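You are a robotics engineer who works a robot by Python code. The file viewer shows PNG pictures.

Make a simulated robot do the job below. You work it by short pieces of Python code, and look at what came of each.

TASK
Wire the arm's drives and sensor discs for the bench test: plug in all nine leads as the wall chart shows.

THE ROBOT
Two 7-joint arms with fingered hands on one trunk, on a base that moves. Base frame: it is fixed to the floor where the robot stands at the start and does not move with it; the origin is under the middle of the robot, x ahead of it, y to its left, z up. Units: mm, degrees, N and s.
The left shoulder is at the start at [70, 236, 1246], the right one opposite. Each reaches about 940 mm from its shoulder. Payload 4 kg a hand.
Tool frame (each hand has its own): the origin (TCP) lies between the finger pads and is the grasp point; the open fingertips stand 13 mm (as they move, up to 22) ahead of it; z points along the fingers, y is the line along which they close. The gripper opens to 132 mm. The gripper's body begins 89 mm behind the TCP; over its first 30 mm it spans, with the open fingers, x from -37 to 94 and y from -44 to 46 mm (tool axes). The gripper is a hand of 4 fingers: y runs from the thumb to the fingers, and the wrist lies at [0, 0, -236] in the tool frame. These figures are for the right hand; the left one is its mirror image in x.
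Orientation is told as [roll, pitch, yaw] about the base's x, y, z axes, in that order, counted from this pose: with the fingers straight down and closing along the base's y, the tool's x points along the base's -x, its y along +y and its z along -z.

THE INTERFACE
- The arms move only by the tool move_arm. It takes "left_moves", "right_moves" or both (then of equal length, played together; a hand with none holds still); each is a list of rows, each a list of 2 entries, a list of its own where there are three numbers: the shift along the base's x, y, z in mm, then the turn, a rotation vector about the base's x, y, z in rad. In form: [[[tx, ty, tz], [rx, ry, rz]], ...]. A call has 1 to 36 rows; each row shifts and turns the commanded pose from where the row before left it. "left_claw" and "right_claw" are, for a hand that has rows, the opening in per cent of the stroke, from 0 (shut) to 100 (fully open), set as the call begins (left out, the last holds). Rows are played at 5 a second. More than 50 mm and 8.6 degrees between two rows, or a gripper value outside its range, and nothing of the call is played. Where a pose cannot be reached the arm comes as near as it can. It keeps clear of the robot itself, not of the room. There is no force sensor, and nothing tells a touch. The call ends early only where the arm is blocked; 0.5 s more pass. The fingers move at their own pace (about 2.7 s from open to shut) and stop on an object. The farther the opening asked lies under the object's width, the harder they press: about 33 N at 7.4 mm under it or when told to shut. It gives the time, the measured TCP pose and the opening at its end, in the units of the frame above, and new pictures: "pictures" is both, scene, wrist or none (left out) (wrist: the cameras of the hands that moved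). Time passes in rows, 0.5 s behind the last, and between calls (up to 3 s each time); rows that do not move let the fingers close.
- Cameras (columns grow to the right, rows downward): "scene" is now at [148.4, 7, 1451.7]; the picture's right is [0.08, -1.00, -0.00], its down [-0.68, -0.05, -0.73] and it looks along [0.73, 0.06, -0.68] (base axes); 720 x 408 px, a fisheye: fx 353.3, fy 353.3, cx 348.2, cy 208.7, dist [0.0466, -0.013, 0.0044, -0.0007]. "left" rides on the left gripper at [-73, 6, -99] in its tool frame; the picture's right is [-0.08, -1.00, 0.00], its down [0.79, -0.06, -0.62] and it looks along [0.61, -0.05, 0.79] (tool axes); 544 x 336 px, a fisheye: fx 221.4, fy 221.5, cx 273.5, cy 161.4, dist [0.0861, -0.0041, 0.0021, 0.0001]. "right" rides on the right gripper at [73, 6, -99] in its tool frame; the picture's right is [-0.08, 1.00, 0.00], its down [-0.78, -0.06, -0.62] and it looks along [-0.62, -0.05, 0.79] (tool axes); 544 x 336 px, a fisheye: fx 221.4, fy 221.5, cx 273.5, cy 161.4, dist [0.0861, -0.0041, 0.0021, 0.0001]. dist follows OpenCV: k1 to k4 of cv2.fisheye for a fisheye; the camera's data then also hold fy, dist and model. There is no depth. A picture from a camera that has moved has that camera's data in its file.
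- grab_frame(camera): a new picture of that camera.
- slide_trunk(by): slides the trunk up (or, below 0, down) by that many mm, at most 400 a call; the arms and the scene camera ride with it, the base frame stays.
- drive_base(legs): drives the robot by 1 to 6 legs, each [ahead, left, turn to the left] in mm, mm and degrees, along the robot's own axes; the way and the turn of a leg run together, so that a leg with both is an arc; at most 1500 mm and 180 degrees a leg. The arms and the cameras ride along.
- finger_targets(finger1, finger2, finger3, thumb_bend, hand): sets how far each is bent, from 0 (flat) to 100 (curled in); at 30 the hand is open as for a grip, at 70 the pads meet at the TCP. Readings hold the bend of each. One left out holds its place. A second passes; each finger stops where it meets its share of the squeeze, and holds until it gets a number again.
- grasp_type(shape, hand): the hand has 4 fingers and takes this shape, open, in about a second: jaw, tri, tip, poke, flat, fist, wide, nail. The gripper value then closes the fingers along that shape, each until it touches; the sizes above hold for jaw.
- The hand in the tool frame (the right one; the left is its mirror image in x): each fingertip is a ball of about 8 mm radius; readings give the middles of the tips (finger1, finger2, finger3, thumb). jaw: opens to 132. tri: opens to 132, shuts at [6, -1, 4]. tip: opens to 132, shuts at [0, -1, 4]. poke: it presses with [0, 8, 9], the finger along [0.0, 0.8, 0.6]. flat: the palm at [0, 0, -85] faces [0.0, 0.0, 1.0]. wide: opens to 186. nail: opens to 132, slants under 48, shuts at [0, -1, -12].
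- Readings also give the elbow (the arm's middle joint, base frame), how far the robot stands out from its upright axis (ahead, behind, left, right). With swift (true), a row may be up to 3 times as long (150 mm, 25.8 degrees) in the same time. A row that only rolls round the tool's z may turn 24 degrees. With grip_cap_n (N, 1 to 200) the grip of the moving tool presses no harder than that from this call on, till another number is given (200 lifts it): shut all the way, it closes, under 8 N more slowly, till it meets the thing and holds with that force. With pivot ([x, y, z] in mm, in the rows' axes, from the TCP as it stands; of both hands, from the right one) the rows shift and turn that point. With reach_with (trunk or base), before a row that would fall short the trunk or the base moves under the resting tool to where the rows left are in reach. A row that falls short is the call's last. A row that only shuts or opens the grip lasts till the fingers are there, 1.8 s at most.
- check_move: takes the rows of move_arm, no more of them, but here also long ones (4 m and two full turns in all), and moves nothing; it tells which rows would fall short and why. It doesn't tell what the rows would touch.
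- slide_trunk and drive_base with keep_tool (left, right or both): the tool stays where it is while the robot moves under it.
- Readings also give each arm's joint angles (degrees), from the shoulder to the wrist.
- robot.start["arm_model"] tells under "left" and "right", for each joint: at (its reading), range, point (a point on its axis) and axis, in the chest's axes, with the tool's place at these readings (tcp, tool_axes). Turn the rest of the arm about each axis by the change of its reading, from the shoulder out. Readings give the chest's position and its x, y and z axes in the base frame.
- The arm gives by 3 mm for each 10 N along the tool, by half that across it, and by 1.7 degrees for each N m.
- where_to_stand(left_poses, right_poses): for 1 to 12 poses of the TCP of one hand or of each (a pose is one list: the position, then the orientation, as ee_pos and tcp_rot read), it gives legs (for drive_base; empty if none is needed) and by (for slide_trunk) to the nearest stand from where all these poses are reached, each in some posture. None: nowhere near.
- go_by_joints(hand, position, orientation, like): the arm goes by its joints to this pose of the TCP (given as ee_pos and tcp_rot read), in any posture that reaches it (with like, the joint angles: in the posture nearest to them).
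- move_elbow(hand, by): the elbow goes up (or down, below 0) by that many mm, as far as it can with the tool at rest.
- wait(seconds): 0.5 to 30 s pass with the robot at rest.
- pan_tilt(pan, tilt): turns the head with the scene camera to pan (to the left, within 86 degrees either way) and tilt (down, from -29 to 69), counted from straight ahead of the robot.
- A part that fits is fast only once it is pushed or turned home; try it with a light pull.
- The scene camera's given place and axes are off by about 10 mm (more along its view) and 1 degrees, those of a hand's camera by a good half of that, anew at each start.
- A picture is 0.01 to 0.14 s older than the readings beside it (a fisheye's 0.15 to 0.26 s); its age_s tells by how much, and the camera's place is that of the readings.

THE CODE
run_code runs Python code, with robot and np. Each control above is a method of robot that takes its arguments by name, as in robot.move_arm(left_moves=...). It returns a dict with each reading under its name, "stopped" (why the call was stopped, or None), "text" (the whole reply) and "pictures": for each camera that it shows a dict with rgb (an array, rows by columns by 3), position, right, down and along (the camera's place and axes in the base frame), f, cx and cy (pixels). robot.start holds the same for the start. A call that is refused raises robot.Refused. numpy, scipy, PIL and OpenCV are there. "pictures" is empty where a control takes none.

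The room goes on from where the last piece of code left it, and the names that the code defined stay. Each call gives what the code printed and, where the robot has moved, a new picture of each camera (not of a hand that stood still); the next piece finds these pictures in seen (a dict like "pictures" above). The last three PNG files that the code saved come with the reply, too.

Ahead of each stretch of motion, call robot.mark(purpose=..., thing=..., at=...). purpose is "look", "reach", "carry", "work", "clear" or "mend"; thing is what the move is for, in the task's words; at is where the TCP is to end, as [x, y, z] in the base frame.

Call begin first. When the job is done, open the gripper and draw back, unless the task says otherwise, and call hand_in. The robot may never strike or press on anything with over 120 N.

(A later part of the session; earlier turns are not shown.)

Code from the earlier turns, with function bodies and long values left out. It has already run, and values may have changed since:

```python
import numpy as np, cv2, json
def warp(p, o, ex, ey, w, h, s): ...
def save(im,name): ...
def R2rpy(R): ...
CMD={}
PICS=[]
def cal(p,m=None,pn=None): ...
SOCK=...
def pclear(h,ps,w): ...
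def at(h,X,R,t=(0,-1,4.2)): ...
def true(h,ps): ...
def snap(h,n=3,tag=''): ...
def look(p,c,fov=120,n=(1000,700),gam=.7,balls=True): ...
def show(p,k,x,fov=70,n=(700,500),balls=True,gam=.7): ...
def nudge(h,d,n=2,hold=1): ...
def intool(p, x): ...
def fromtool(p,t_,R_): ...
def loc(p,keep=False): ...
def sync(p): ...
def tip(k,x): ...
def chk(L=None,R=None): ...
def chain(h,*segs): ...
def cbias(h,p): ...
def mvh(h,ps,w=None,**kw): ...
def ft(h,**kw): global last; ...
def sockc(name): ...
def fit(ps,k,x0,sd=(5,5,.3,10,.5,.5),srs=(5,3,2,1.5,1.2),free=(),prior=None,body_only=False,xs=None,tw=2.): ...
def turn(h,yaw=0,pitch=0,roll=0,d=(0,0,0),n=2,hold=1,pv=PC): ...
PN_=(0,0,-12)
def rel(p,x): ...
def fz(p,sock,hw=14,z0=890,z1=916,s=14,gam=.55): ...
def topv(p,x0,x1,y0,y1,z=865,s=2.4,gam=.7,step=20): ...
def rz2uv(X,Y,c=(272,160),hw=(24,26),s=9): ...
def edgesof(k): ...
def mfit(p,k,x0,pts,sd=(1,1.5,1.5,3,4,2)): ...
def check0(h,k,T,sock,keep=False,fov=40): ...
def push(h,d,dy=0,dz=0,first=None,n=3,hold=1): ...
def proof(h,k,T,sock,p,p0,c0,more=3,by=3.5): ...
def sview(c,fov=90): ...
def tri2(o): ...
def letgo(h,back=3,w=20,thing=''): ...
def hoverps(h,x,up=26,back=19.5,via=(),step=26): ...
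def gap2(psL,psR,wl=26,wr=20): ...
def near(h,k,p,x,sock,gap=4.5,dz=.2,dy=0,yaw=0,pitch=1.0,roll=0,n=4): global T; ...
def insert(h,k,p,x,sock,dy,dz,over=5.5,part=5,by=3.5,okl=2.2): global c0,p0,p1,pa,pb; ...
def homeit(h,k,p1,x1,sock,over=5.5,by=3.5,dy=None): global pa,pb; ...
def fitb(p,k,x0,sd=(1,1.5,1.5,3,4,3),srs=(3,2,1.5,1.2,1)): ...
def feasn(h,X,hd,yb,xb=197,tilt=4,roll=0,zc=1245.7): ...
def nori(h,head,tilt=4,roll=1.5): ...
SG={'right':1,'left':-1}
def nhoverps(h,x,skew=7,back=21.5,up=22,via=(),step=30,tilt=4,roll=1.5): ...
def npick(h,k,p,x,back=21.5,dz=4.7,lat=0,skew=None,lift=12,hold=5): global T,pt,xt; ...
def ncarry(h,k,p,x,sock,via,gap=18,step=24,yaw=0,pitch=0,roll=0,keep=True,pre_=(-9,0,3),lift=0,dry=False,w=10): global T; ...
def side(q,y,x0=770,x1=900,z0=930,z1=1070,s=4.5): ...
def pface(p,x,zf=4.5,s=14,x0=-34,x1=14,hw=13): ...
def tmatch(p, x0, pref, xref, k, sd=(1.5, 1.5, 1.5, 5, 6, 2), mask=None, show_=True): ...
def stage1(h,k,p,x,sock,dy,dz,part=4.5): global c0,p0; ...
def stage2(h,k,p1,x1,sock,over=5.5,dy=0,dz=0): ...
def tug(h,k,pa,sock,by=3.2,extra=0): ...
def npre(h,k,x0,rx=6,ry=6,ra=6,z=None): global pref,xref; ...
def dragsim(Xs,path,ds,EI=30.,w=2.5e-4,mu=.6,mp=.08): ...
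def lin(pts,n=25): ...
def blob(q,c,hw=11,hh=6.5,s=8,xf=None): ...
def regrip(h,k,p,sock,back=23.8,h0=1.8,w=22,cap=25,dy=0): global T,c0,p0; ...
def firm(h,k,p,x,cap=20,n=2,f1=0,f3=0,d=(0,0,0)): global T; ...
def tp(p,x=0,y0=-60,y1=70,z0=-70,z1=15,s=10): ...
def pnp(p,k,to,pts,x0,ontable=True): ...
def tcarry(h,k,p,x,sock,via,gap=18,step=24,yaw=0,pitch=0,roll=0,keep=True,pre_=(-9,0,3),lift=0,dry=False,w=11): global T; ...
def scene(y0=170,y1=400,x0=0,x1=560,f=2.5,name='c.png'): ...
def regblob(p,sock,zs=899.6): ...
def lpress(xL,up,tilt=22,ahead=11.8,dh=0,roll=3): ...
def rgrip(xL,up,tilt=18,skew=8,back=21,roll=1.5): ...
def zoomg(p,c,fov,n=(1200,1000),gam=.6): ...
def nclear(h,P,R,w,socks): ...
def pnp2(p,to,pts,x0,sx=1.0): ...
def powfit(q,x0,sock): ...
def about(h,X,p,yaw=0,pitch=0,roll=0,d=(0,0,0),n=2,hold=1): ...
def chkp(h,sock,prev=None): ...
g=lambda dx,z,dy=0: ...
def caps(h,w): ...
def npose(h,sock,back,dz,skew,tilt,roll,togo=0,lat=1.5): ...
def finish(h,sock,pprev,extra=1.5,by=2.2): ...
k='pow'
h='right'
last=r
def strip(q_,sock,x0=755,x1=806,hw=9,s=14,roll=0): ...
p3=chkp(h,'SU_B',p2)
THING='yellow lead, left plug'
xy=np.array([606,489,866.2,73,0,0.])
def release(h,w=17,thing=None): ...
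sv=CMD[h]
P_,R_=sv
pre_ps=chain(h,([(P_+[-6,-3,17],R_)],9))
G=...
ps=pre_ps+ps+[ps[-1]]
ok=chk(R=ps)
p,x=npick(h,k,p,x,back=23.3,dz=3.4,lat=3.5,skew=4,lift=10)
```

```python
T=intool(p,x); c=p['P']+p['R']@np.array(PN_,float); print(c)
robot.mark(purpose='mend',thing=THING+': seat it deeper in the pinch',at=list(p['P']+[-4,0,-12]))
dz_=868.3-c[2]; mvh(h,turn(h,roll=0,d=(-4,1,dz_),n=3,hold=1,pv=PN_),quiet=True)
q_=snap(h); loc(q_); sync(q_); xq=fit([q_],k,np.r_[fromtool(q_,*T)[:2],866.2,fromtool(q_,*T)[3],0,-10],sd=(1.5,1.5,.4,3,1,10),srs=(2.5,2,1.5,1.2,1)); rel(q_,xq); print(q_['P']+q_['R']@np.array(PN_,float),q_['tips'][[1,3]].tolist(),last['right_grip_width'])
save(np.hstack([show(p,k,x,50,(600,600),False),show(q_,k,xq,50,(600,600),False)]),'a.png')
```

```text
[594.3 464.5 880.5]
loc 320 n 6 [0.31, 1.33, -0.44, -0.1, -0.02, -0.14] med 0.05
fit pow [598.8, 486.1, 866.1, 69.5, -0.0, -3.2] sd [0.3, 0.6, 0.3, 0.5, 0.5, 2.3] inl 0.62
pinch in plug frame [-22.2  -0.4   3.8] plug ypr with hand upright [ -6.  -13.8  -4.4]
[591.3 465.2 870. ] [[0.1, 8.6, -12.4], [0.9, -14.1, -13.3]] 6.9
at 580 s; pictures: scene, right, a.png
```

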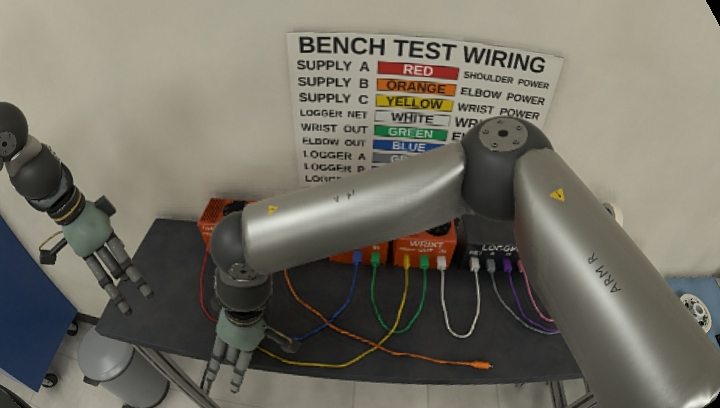

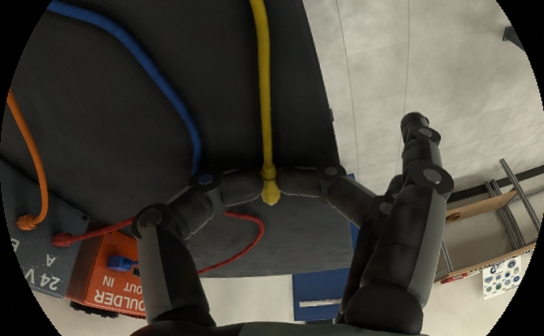

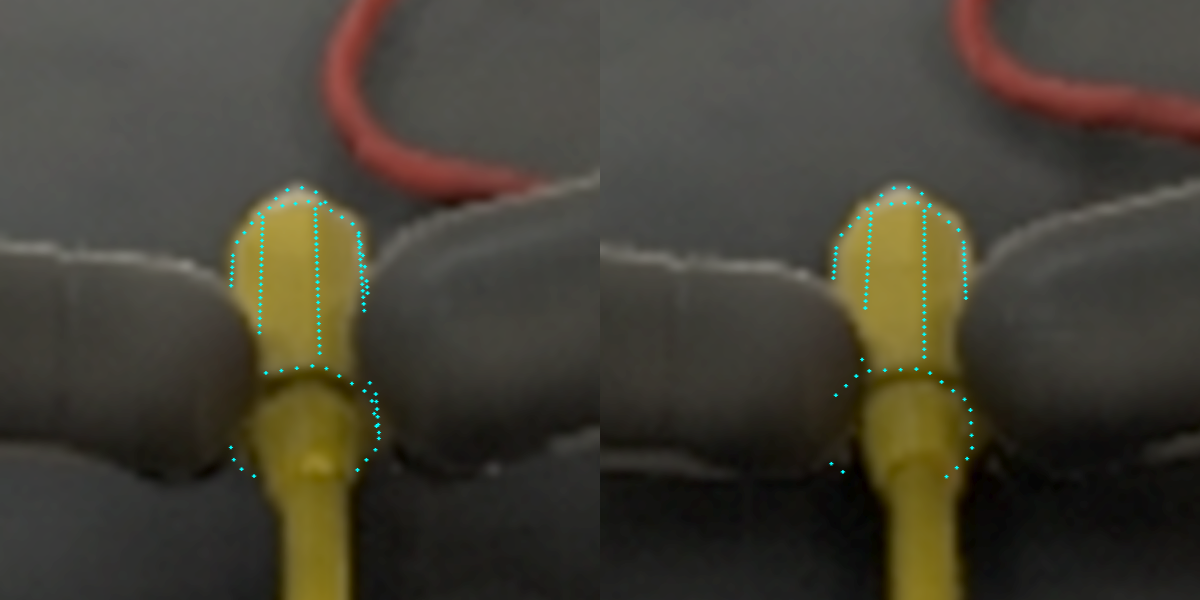

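```python
ims=[]
for i in (305,306,307,319,320):
    a_=PICS[i]; q=cal(a_); sx=SG[a_['hand']]
    o=a_['P']+a_['R']@np.array([0,16,-40]); im=warp(q,o,-a_['R'][:,1],a_['R'][:,2],32,48,11); im=np.ascontiguousarray(np.clip(255*(im/255.)**.5,0,255).astype(np.uint8))
    for v in range(-40,8,4): cv2.line(im,(0,(v+40)*11),(352,(v+40)*11),(0,255,255),1) if v in(-24,-12,0) else None
    ims.append(im); print(i,a_['tips'][[1,3]].tolist())
save(np.hstack(ims),'a.png')
```

```text
305 [[0.5, 10.3, -11.9], [0.3, -15.0, -14.8]]
306 [[1.0, 9.6, -10.6], [-0.2, -14.9, -13.4]]
307 [[0.4, 9.1, -11.4], [0.4, -13.5, -13.0]]
319 [[-0.1, 9.6, -11.5], [0.4, -14.8, -13.6]]
320 [[0.1, 8.6, -12.4], [0.9, -14.1, -13.3]]
at 580 s; pictures: a.png
```

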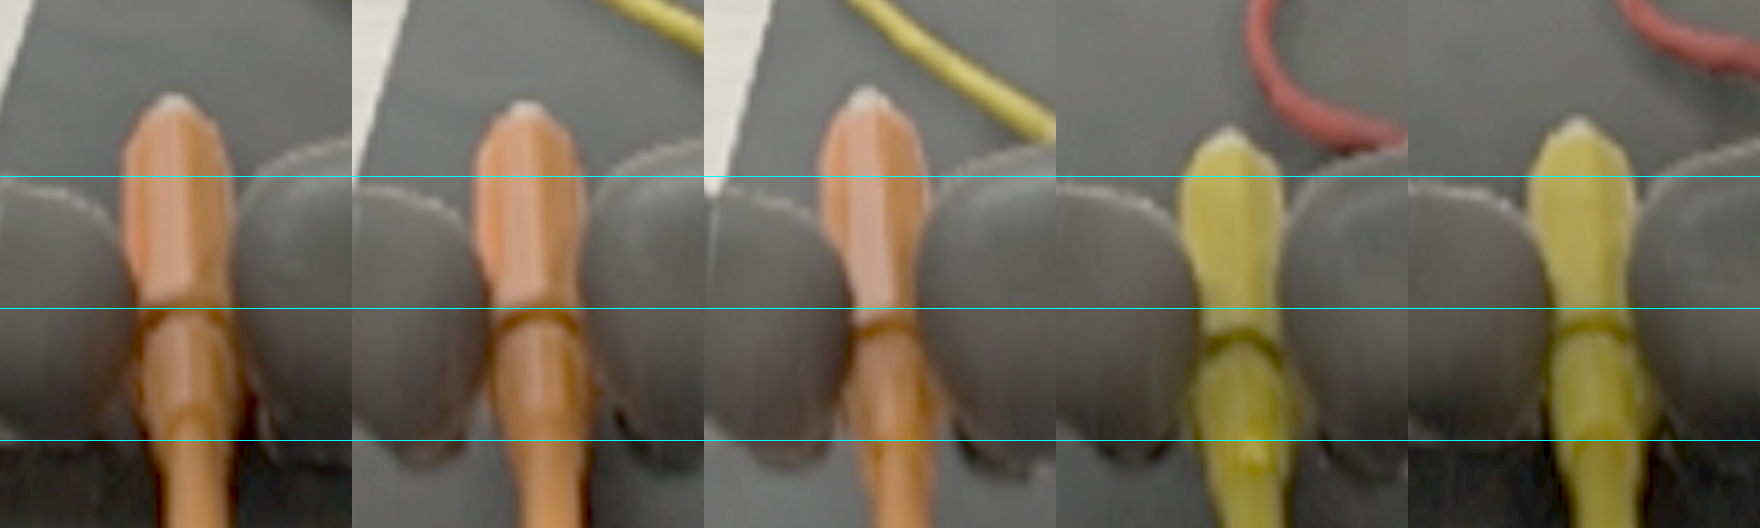

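```python
r=mvh(h,[CMD[h]]*2,w=0,grip_cap_n=200,quiet=True); print(r[h+'_grip_width'],r[h+'_bend'])
robot.mark(purpose='carry',thing=THING+' to SUPPLY C',at=[775,382,890])
T=intool(q_,xq); mvh(h,nudge(h,(1,-1,20),3,0),quiet=True); ft(h,finger1=0,finger3=0)
p=snap(h); loc(p); sync(p); x=fit([p],k,fromtool(p,*T),sd=(1,1,1,3,3,8),srs=(2,1.5,1.2,1)); T=rel(p,x); cbias(h,p)
save(np.hstack([show(q_,k,xq,50,(600,600),False),show(p,k,x,50,(600,600),False)]),'a.png')
```

```text
4.4 [24.0, 74.0, 16.0, 90.0]
[[23.3, 103.8, -12.4], [-0.2, 8.9, -10.4], [-22.9, 104.2, -14.3], [-0.4, -13.7, -10.8]] [0.0, 74.0, 0.0, 90.0]
loc 321 n 12 [0.3, 0.49, -0.06, -0.03, 0.01, -0.06] med 0.08
fit pow [598.6, 484.7, 885.8, 71.3, 2.3, -2.6] sd [0.3, 0.8, 0.5, 0.7, 0.5, 4.6] inl 0.66
pinch in plug frame [-21.8   0.3   4.1] plug ypr with hand upright [ -4.  -11.2  -3.5]
bias [1.8 1.1 0.8]
at 583 s; pictures: scene, right, a.png
```

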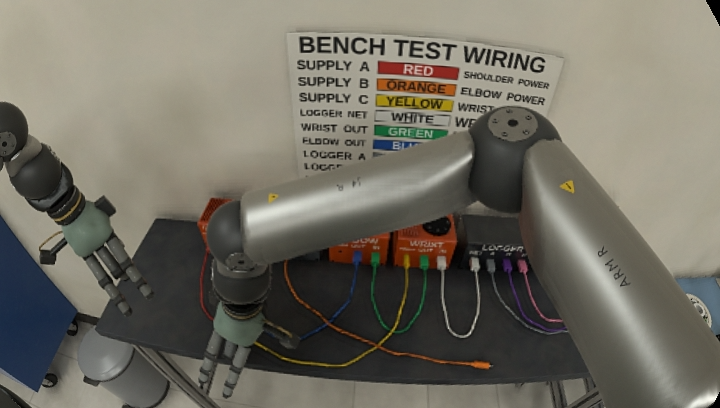

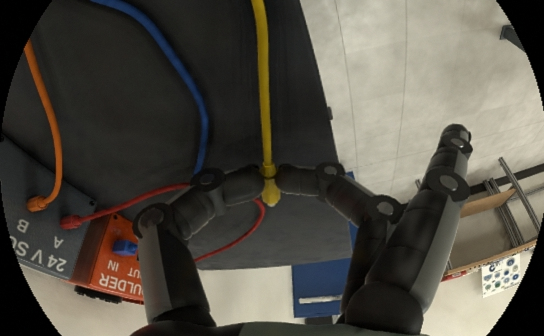

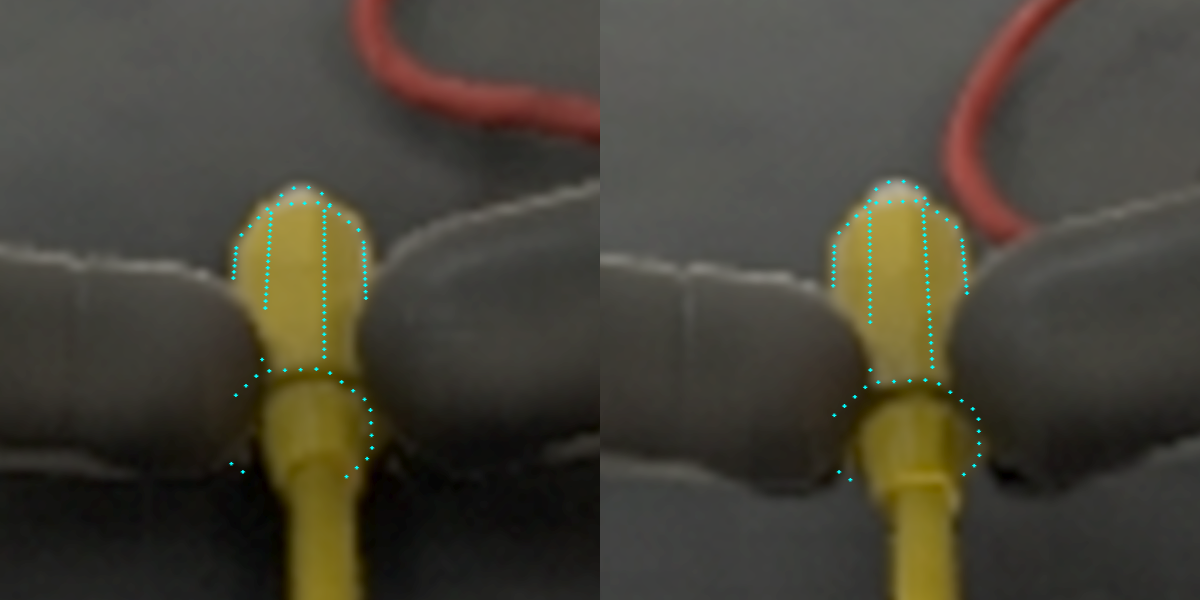

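```python
T1=intool(p,x)
via=[((606,452,925),72,11,2),((650,420,955),50,11,8),((708,390,938),18,11,14)]
ncarry(h,k,p,x,'SU_C',via,gap=13,yaw=0,pitch=-1.0,roll=12.5,w=7,pre_=(-9,0,4),dry=True)
p,x=ncarry(h,k,p,x,'SU_C',via,gap=13,yaw=0,pitch=-1.0,roll=12.5,w=7,pre_=(-9,0,4),step=22)
x0_=fromtool(p,*T1); xx=fit([p],k,x0_,sd=(.5,.6,.5,1.5,.7,6),srs=(1.2,1)); print(tip(k,xx)-sockc('SU_C'))
save(np.hstack([show(p,k,x0_,45,(600,714),False),show(p,k,xx,45,(600,714),False),strip(p,'SU_C',x0=745,x1=796,roll=12.5)]),'b.png')
```

```text
clear (box,table) {'thumb': (33.1, 29.5), 'finger': (36.5, 38.2), 'rear': (65.1, 36.8), 'front': (20.0, 46.7), 'cam': (124.2, 97.2), 'palm': (32.5, 107.8)}
18 rows; end [ 15.6 -10.9   0.8]
clear (box,table) {'thumb': (11.5, 29.5), 'finger': (14.8, 38.2), 'rear': (43.4, 58.5), 'front': (-1.5, 67.2), 'cam': (102.7, 97.2), 'palm': (17.4, 107.8)}
clear (box,table) {'thumb': (33.1, 29.5), 'finger': (36.5, 38.2), 'rear': (65.1, 35.3), 'front': (20.0, 45.3), 'cam': (124.2, 97.2), 'palm': (32.5, 107.8)}
18 rows; end [ 15.6 -10.9   0.8]
clear (box,table) {'thumb': (11.5, 29.5), 'finger': (14.8, 38.2), 'rear': (43.4, 58.5), 'front': (-1.5, 67.2), 'cam': (102.7, 97.2), 'palm': (17.4, 107.8)}
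t 587.3 stopped None base [205.0, 252.8, -0.5] chest [205.5, 254.5, 1246.3]
right [755.3, 383.5, 893.3] [15.2, -10.9, 1.1] w 104.8 q [91.3, 2.1, -101.8, 82.0, -61.2, -4.7, 77.0]
 err right [ 0.7 -0.3  1. ] [-0.4  0.   0.2] None
loc 322 n 31 [1.04, -0.78, 0.1, -0.02, -0.13, 0.01] med 0.12
fit pow [774.6, 380.8, 899.4, 0.9, -1.2, 5.0] sd [0.6, 0.1, 0.4, 0.4, 0.5, 2.1] inl 0.70
pinch in plug frame [-21.8  -0.5   3.7] plug ypr with hand upright [ -3.2 -11.6 -10.5]
hand [755.  383.1 892.2] tip off socket [-14.5  -1.6  -0.7] ypr [ 0.9 -1.2  5. ]  | unrefitted [-14.4  -1.7  -0.9]
fit pow [774.7, 380.8, 899.3, 0.7, -1.2, 5.5] sd [0.4, 0.1, 0.3, 0.4, 0.4, 2.0] inl 0.75
[-14.4  -1.6  -0.7]
at 587 s; pictures: scene, right, a.png, b.png
```

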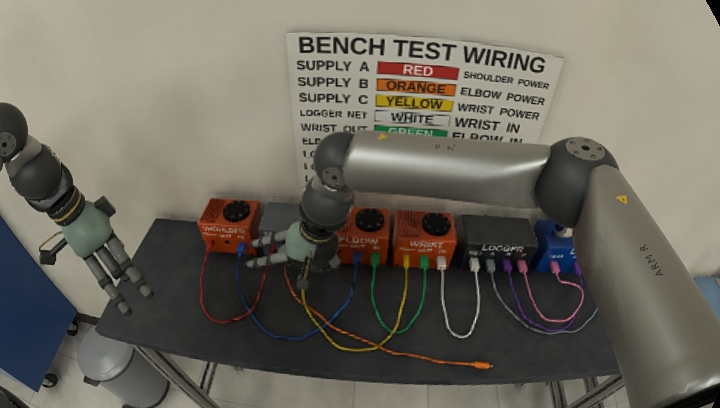

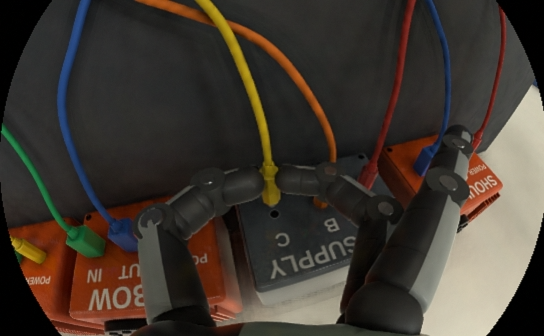

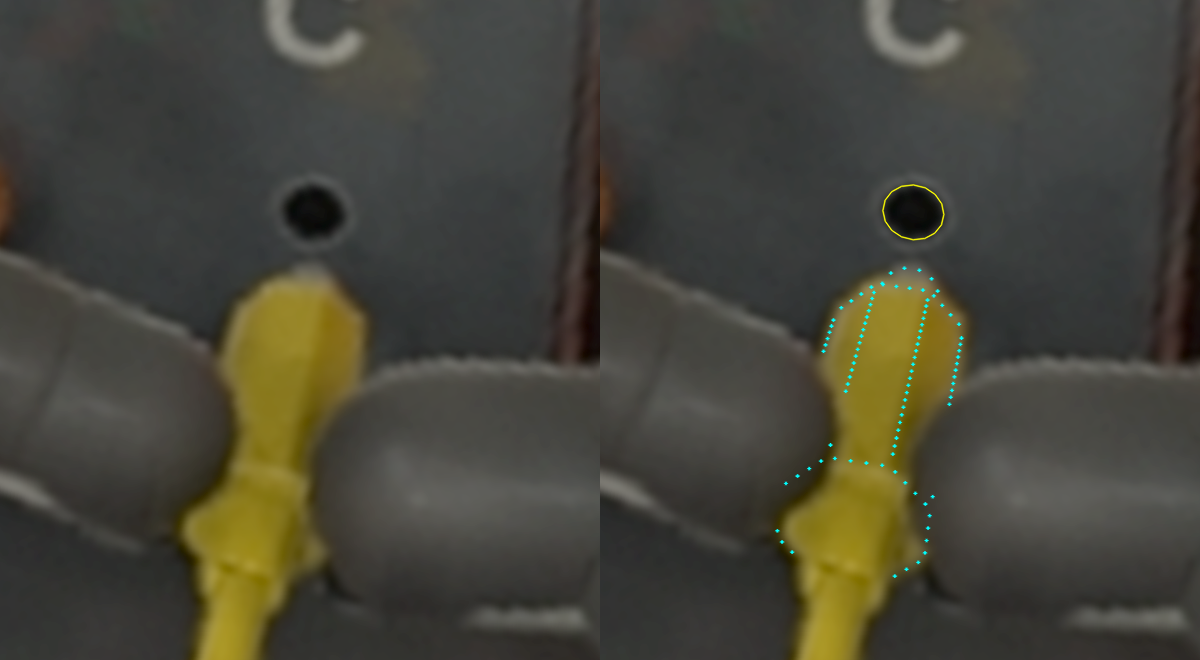

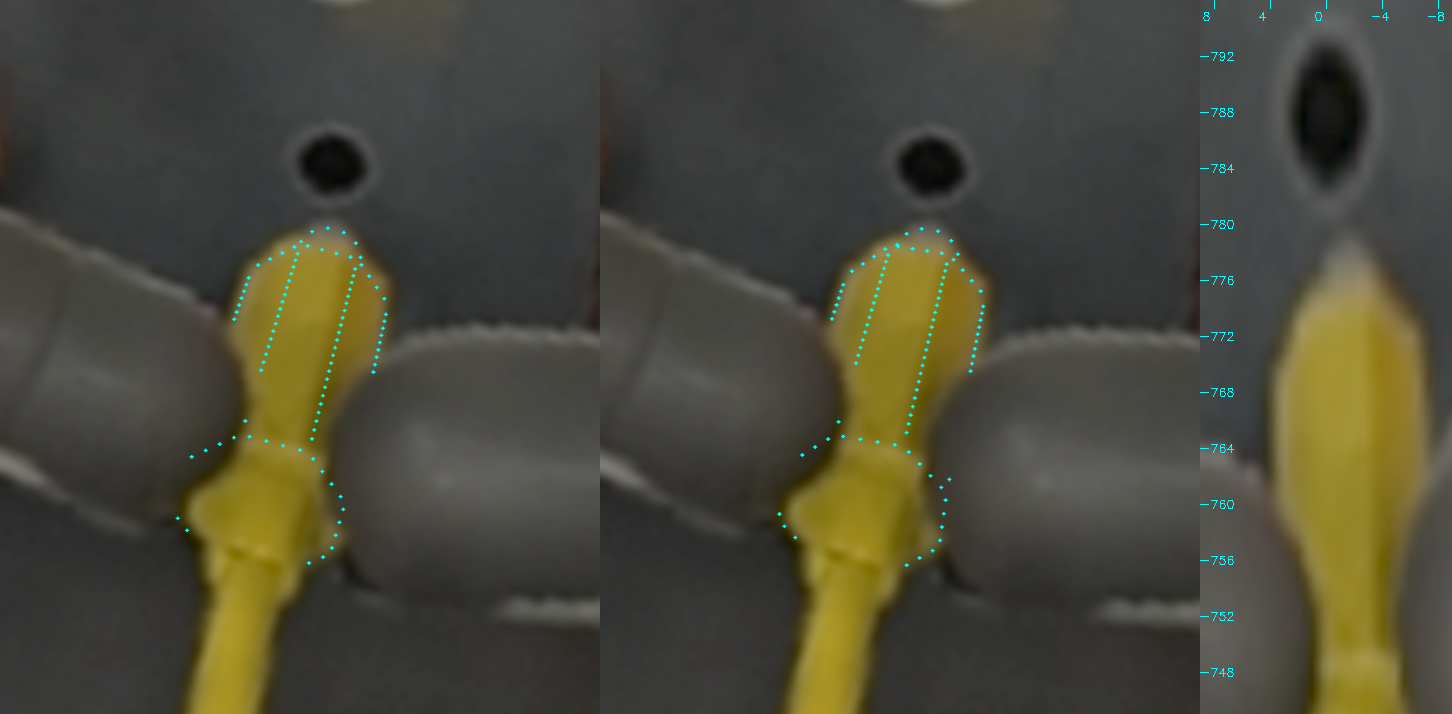

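```python
x=xx
p,x=near(h,k,p,x,'SU_C',gap=2.0,dz=-0.1,dy=0.1,yaw=0.3,pitch=-2.0,roll=x[5],n=3)
save(np.hstack([fz(p,'SU_C',hw=12,z0=880.25,z1=910,s=24),strip(p,'SU_C',roll=6)]),'b.png')
```

```text
loc 323 n 38 [-0.04, -0.92, -0.48, -0.03, -0.03, 0.06] med 0.12
hand [765.7 385.3 892.6] tip off socket [-3.6  0.2 -0.8] ypr [ 0.2 -1.9  5.9] tips [[-0.2, 8.9, -10.4], [-0.4, -13.7, -10.8]]
at 588 s; pictures: scene, right, a.png, b.png
```

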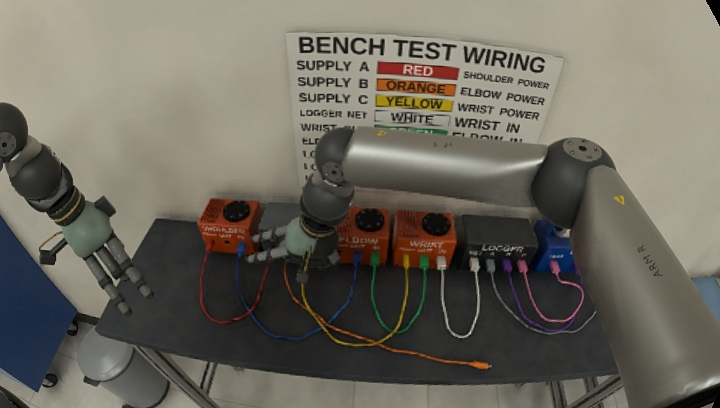

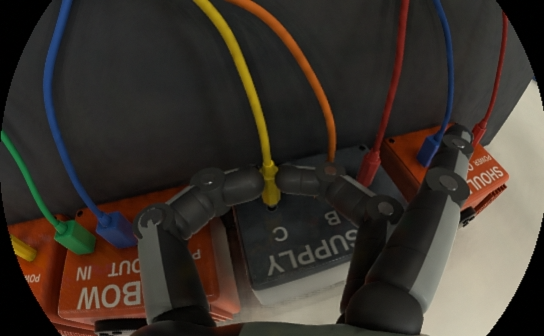

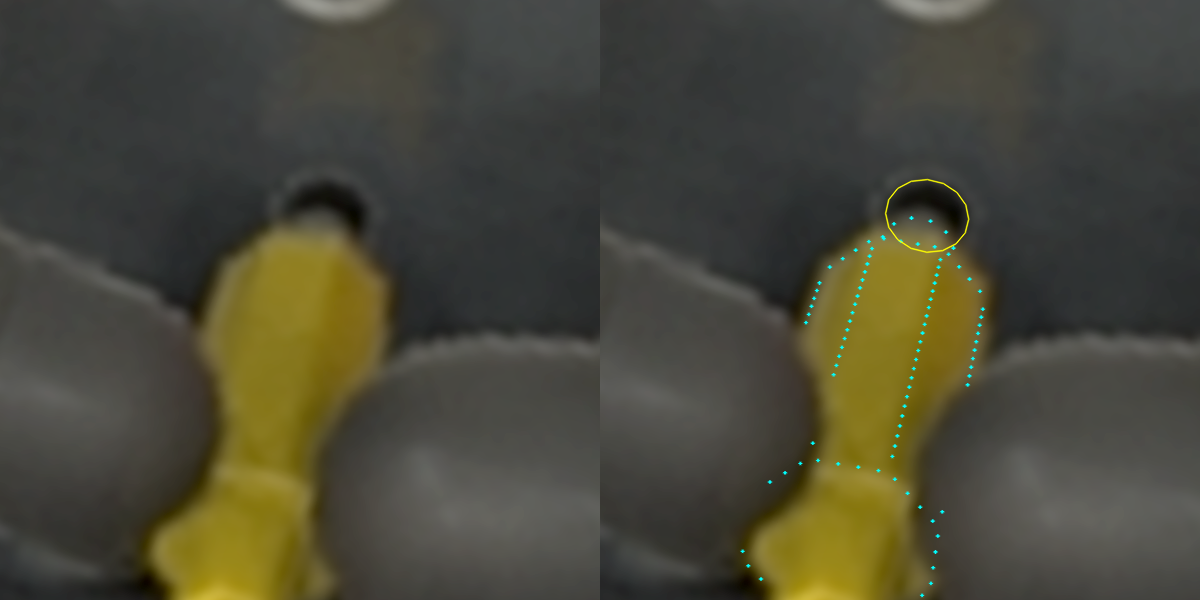

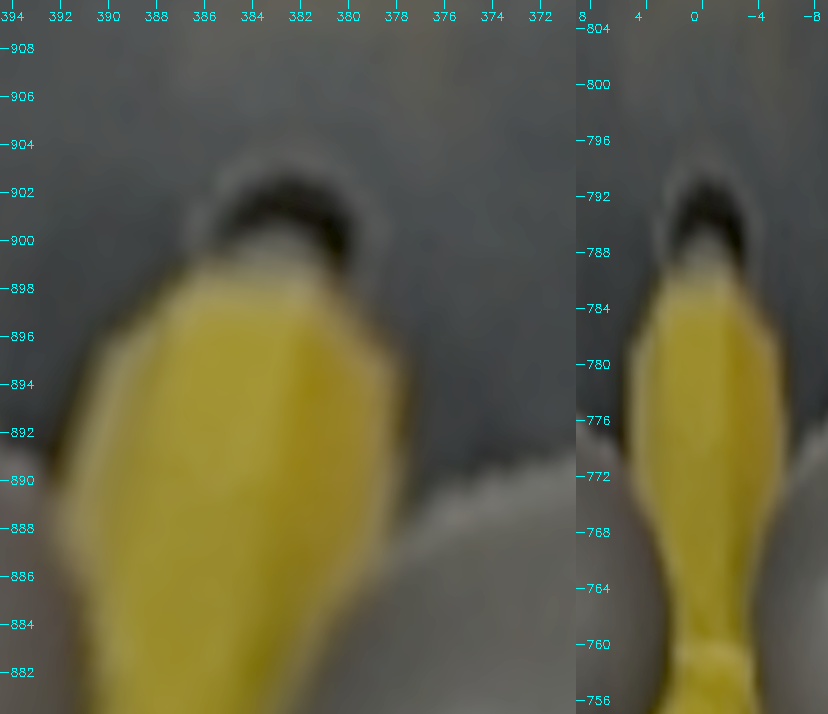

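```python
p0=p; c0=CMD[h][0].copy(); push(h,3.6+4.6,-0.2,0.2,first=1.2,n=3)
print('free offset',p0['P']-c0)
def chkp(h,sock,prev=None,roll=0):
    q_=snap(h); loc(q_); sync(q_); print('hand',q_['P'],R2rpy(q_['R']),'pinch',q_['P']+q_['R']@(q_['tips'][1]+q_['tips'][3])/2,'deflection',(q_['P']-CMD[h][0])-(p0['P']-c0))
    save(np.hstack([strip(a_,sock,roll=roll) for a_ in ([prev] if prev else [])+[q_]]+[look(q_,sockc(sock)+[-18,0,0],40,(600,714),balls=False)[0]]),'b.png'); return q_
p1=chkp(h,'SU_C',p,6); print(nclear(h,p1['P'],p1['R'],6.5,{'SU_B':'pow'}),tip(k,fromtool(p1,*T))-sockc('SU_C'))
```

```text
free offset [-1.2 -0.4 -0.7]
loc 324 n 40 [-0.61, -0.63, -0.98, -0.02, 0.06, 0.04] med 0.11
hand [771.7 385.2 892.4] [15.4 -9.9  0.4] pinch [769.8 379.9 902.9] deflection [-2.2  0.1 -0.4]
{'finger SU_B': np.float64(2.5)} [ 2.4  0.2 -1.1]
at 589 s; pictures: scene, right, b.png
```

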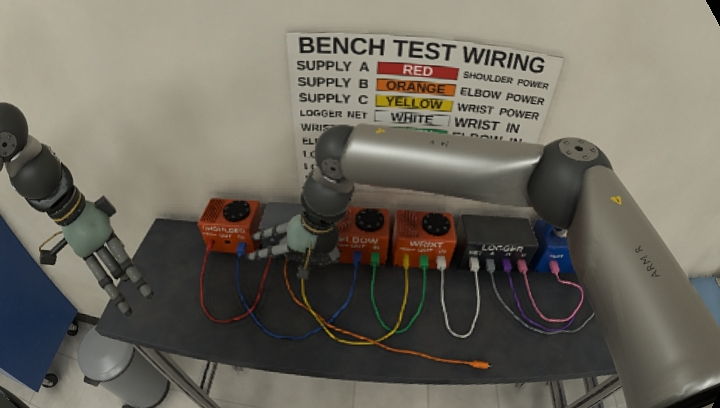

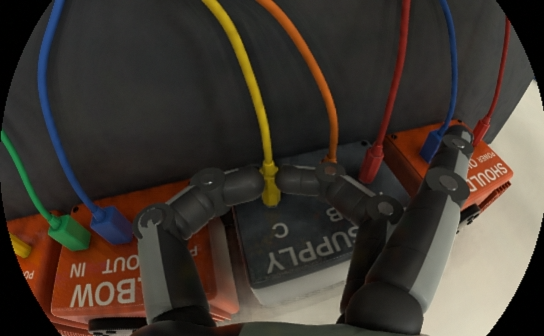

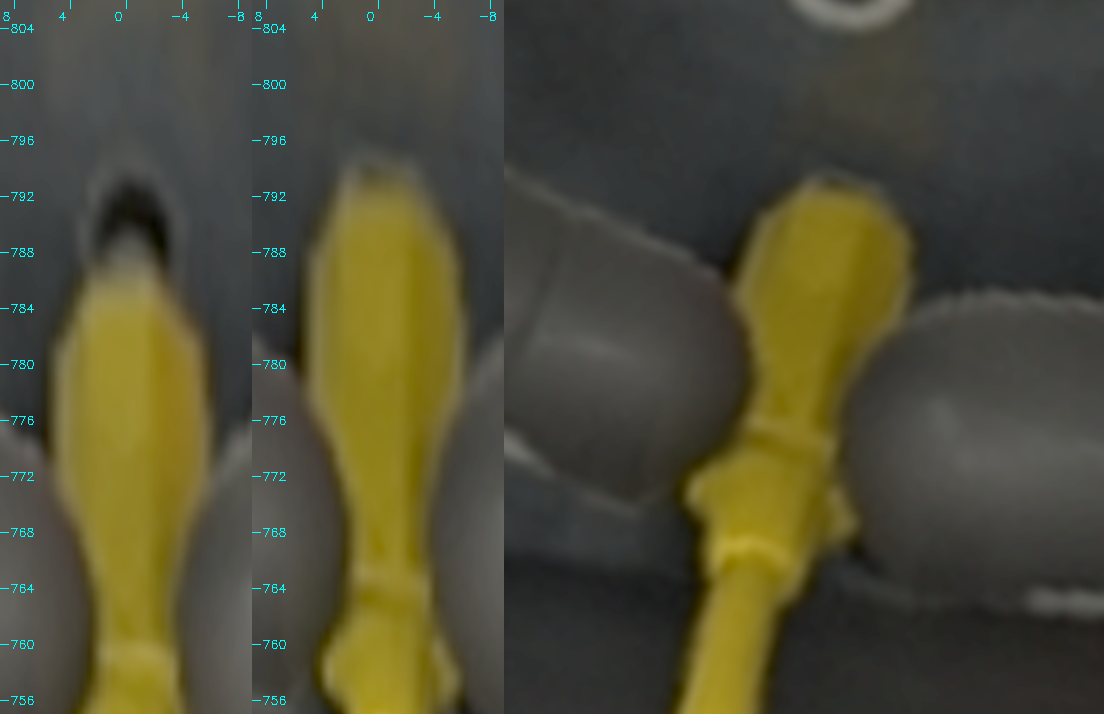

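```python
P_,R_=CMD[h]
ps=[(P_+[.8,.1,1.1],R_),(P_+[2.6,.1,1.4],R_),(P_+[4.7,.1,1.5],R_),(P_+[4.7,.1,1.5],R_)]
mvh(h,ps,quiet=True); p2=chkp(h,'SU_C',p1,6)
```

```text
loc 325 n 43 [-0.05, 0.18, -0.03, -0.07, -0.09, 0.01] med 0.12
hand [776.1 385.5 892.7] [15.4 -9.9  0.6] pinch [774.2 380.2 903.2] deflection [-2.5  0.3 -1.6]
at 590 s; pictures: scene, right, b.png
```

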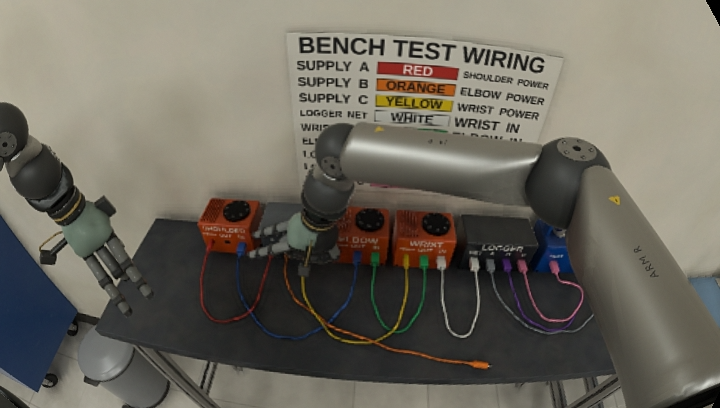

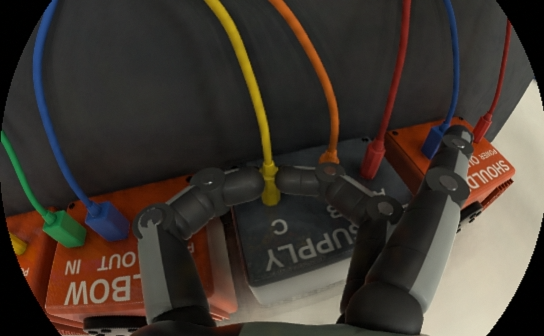

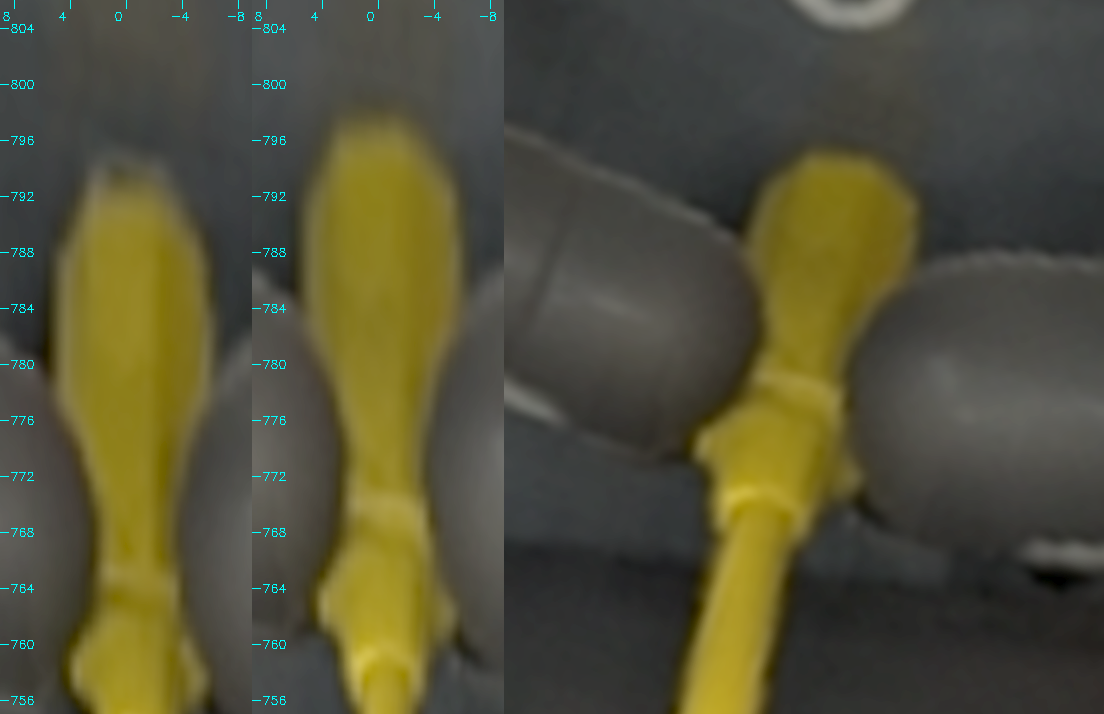

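```python
def finish(h,sock,pprev,extra=1.5,by=2.2,roll=0,dz=0,n=1):
    push(h,extra,0,dz,n=n,hold=1); pa=chkp(h,sock,pprev,roll)
    e=(pa['P']-CMD[h][0])-(p0['P']-c0)
    mvh(h,nudge(h,(e[0]-by,e[1]*.6,e[2]*.6),3,1),quiet=True); pb=chkp(h,sock,pa,roll); print('pull: hand moved',pb['P']-pa['P'])
    save(np.hstack([strip(a_,sock,roll=roll) for a_ in (pprev,pa,pb)]),'c.png'); return pa,pb
pa,pb=finish(h,'SU_C',p2,extra=4,roll=6,dz=.4,n=2)
```

```text
loc 326 n 40 [-0.58, 0.87, -0.0, -0.09, 0.0, -0.01] med 0.1
hand [777.1 385.2 893.2] [15.4 -9.9  0.7] pinch [775.3 380.  903.8] deflection [-5.5  0.  -1.4]
loc 327 n 40 [-0.36, 0.6, -0.55, -0.11, -0.1, 0.04] med 0.11
hand [777.1 385.3 893.3] [ 15.4 -10.2   0.5] pinch [775.1 380.  903.9] deflection [ 2.1  0.1 -0.5]
pull: hand moved [-0.1  0.   0.1]
at 592 s; pictures: scene, b.png, c.png
```

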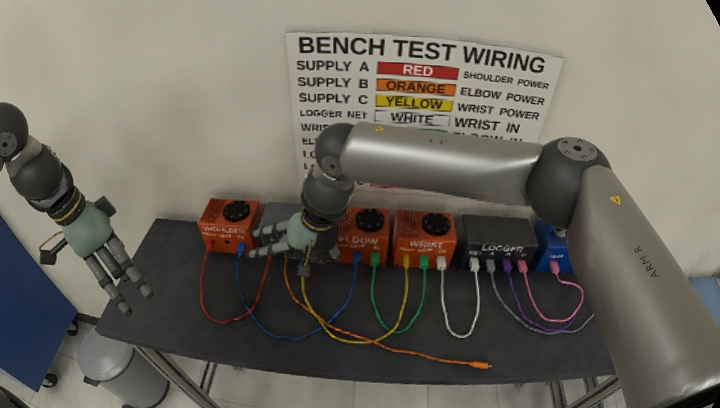

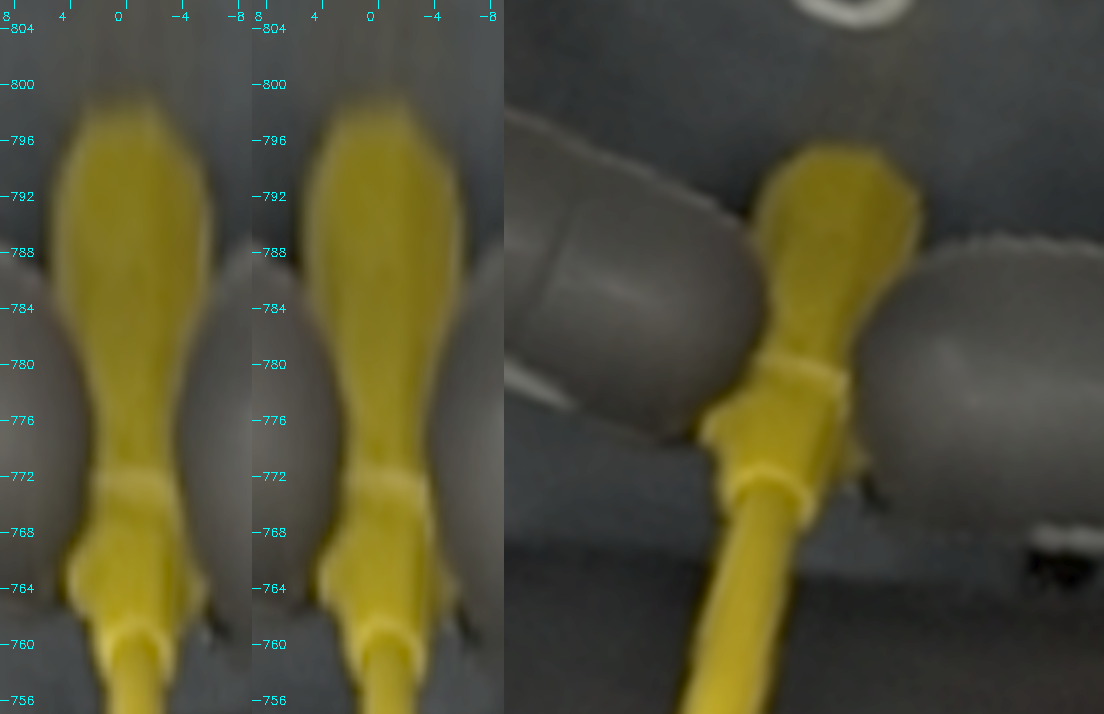

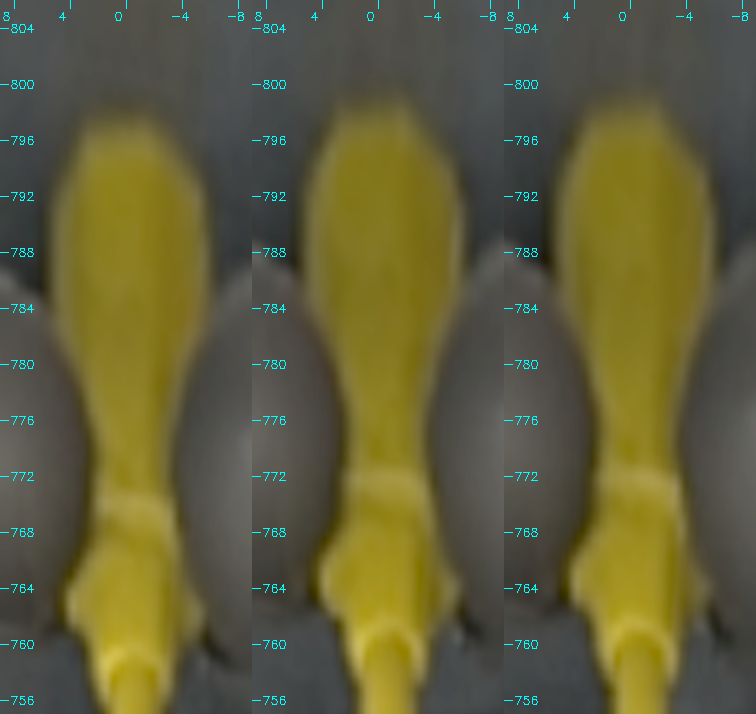

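```python
ps_=snap('scene',n=6); save(topv(ps_,520,820,-60,500,z=866,s=3.2),'a.png')
print({s_:np.round(sockc(s_),1).tolist() for s_ in SOCK})
```

```text
{'SH_P': [797.5, 594.4, 899.9], 'SH_O': [797.5, 558.5, 899.9], 'SH_I': [797.4, 522.6, 899.9], 'SU_A': [797.6, 454.5, 899.9], 'SU_B': [797.7, 418.5, 899.9], 'SU_C': [797.8, 382.5, 899.9], 'EL_P': [798.0, 314.0, 899.9], 'EL_O': [798.0, 278.4, 899.9], 'EL_I': [798.1, 242.5, 899.9], 'WR_P': [798.4, 179.5, 899.9], 'WR_O': [798.4, 143.3, 899.9], 'WR_I': [798.4, 107.5, 899.9], 'LO_N': [798.6, 37.4, 899.9], 'LO_A': [798.6, 1.6, 899.9], 'LO_B': [798.6, -34.4, 899.9], 'LO_C': [798.7, -70.2, 899.9], 'DI_R': [800.7, -150.8, 899.9], 'DI_M': [800.6, -211.9, 899.9], 'DI_F': [800.5, -272.1, 899.9]}
at 592 s; pictures: a.png
```

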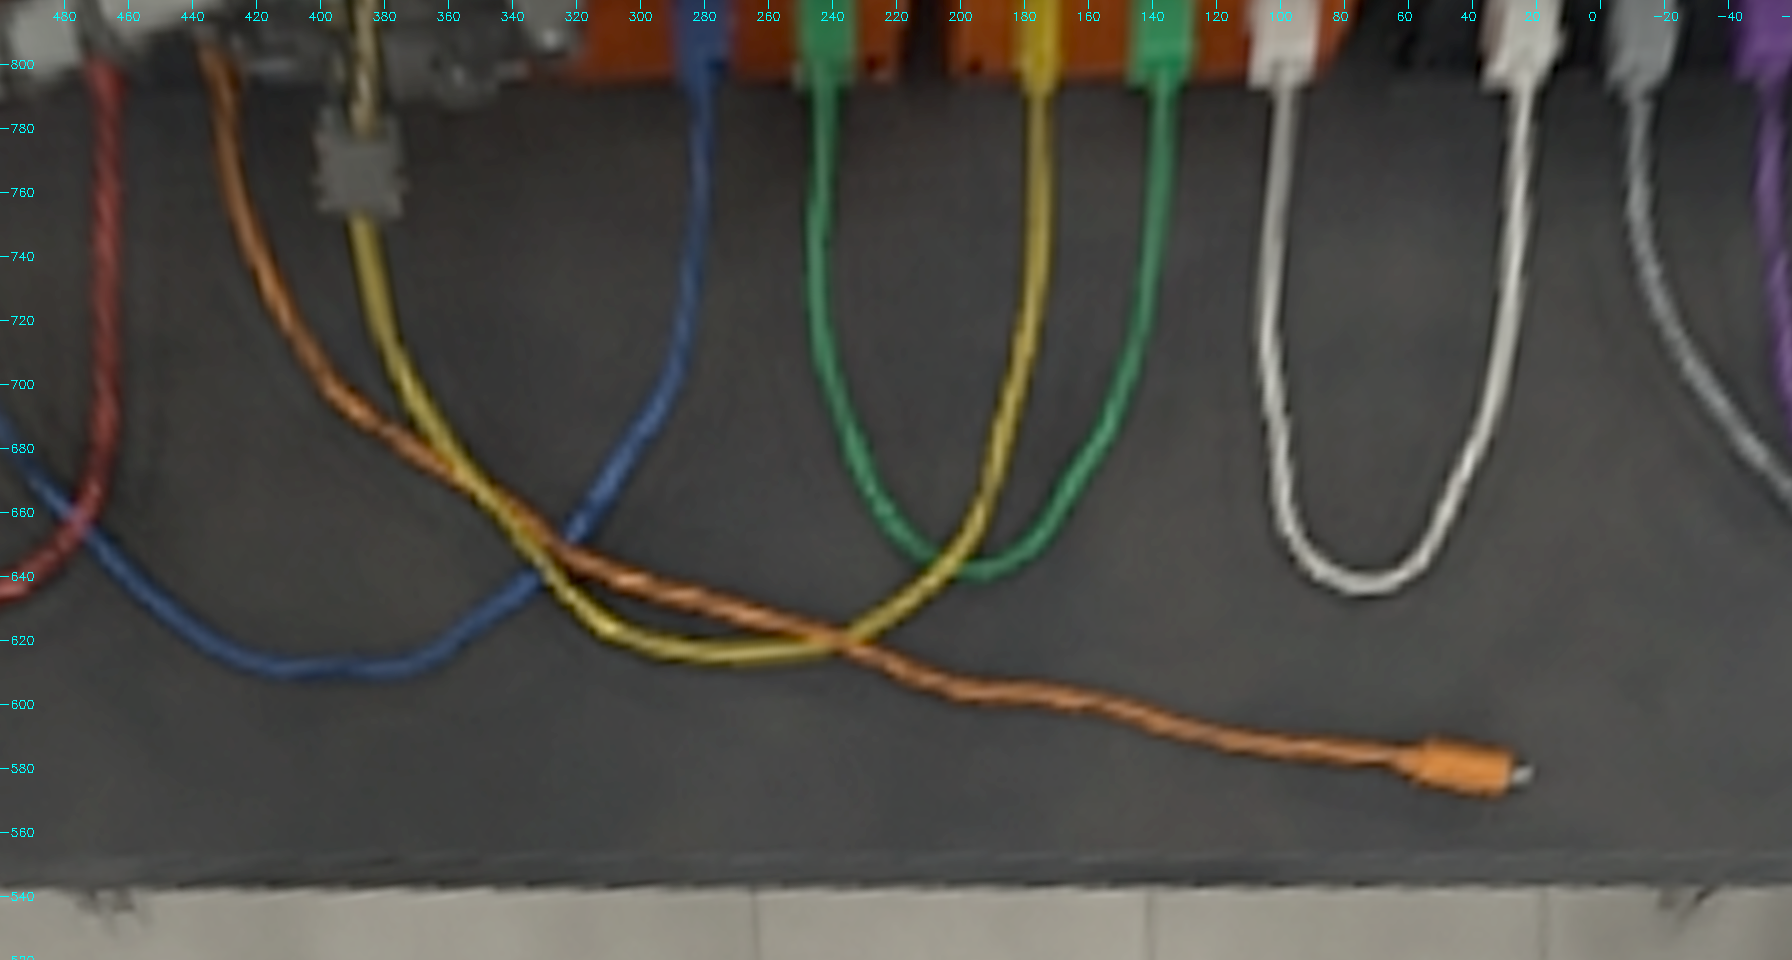

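```python
pl=snap('left'); loc(pl); sync(pl)
ids=[110,111,268,273,277,pl['id']]
ims=[look(PICS[i],sockc('SH_P')+[-10,0,0],2*np.degrees(np.arctan(22/np.linalg.norm(cal(PICS[i])['position']-sockc('SH_P')))),(320,400),balls=False)[0] for i in ids]
ims2=[np.pad(strip(PICS[i],'SH_P'),((0,0),(34,34),(0,0))) for i in ids]
save(np.vstack([np.hstack(ims),np.hstack(ims2)]),'a.png')
for i in ids: print(i,np.round(cal(PICS[i])['position']))
save(np.hstack([fz(PICS[i],s_,hw=12,z0=890,z1=912,s=16) for i,s_ in ((110,'SH_P'),(111,'SH_P'),(277,'SU_A'),(316,'SU_B'),(327,'SU_C'))]),'b.png')
```

```text
no matches
110 [697. 602. 986.]
111 [ 619.  550. 1047.]
268 [682. 456. 967.]
273 [690. 457. 966.]
277 [695. 457. 967.]
329 [ 567.  728. 1086.]
at 592 s; pictures: a.png, b.png
```

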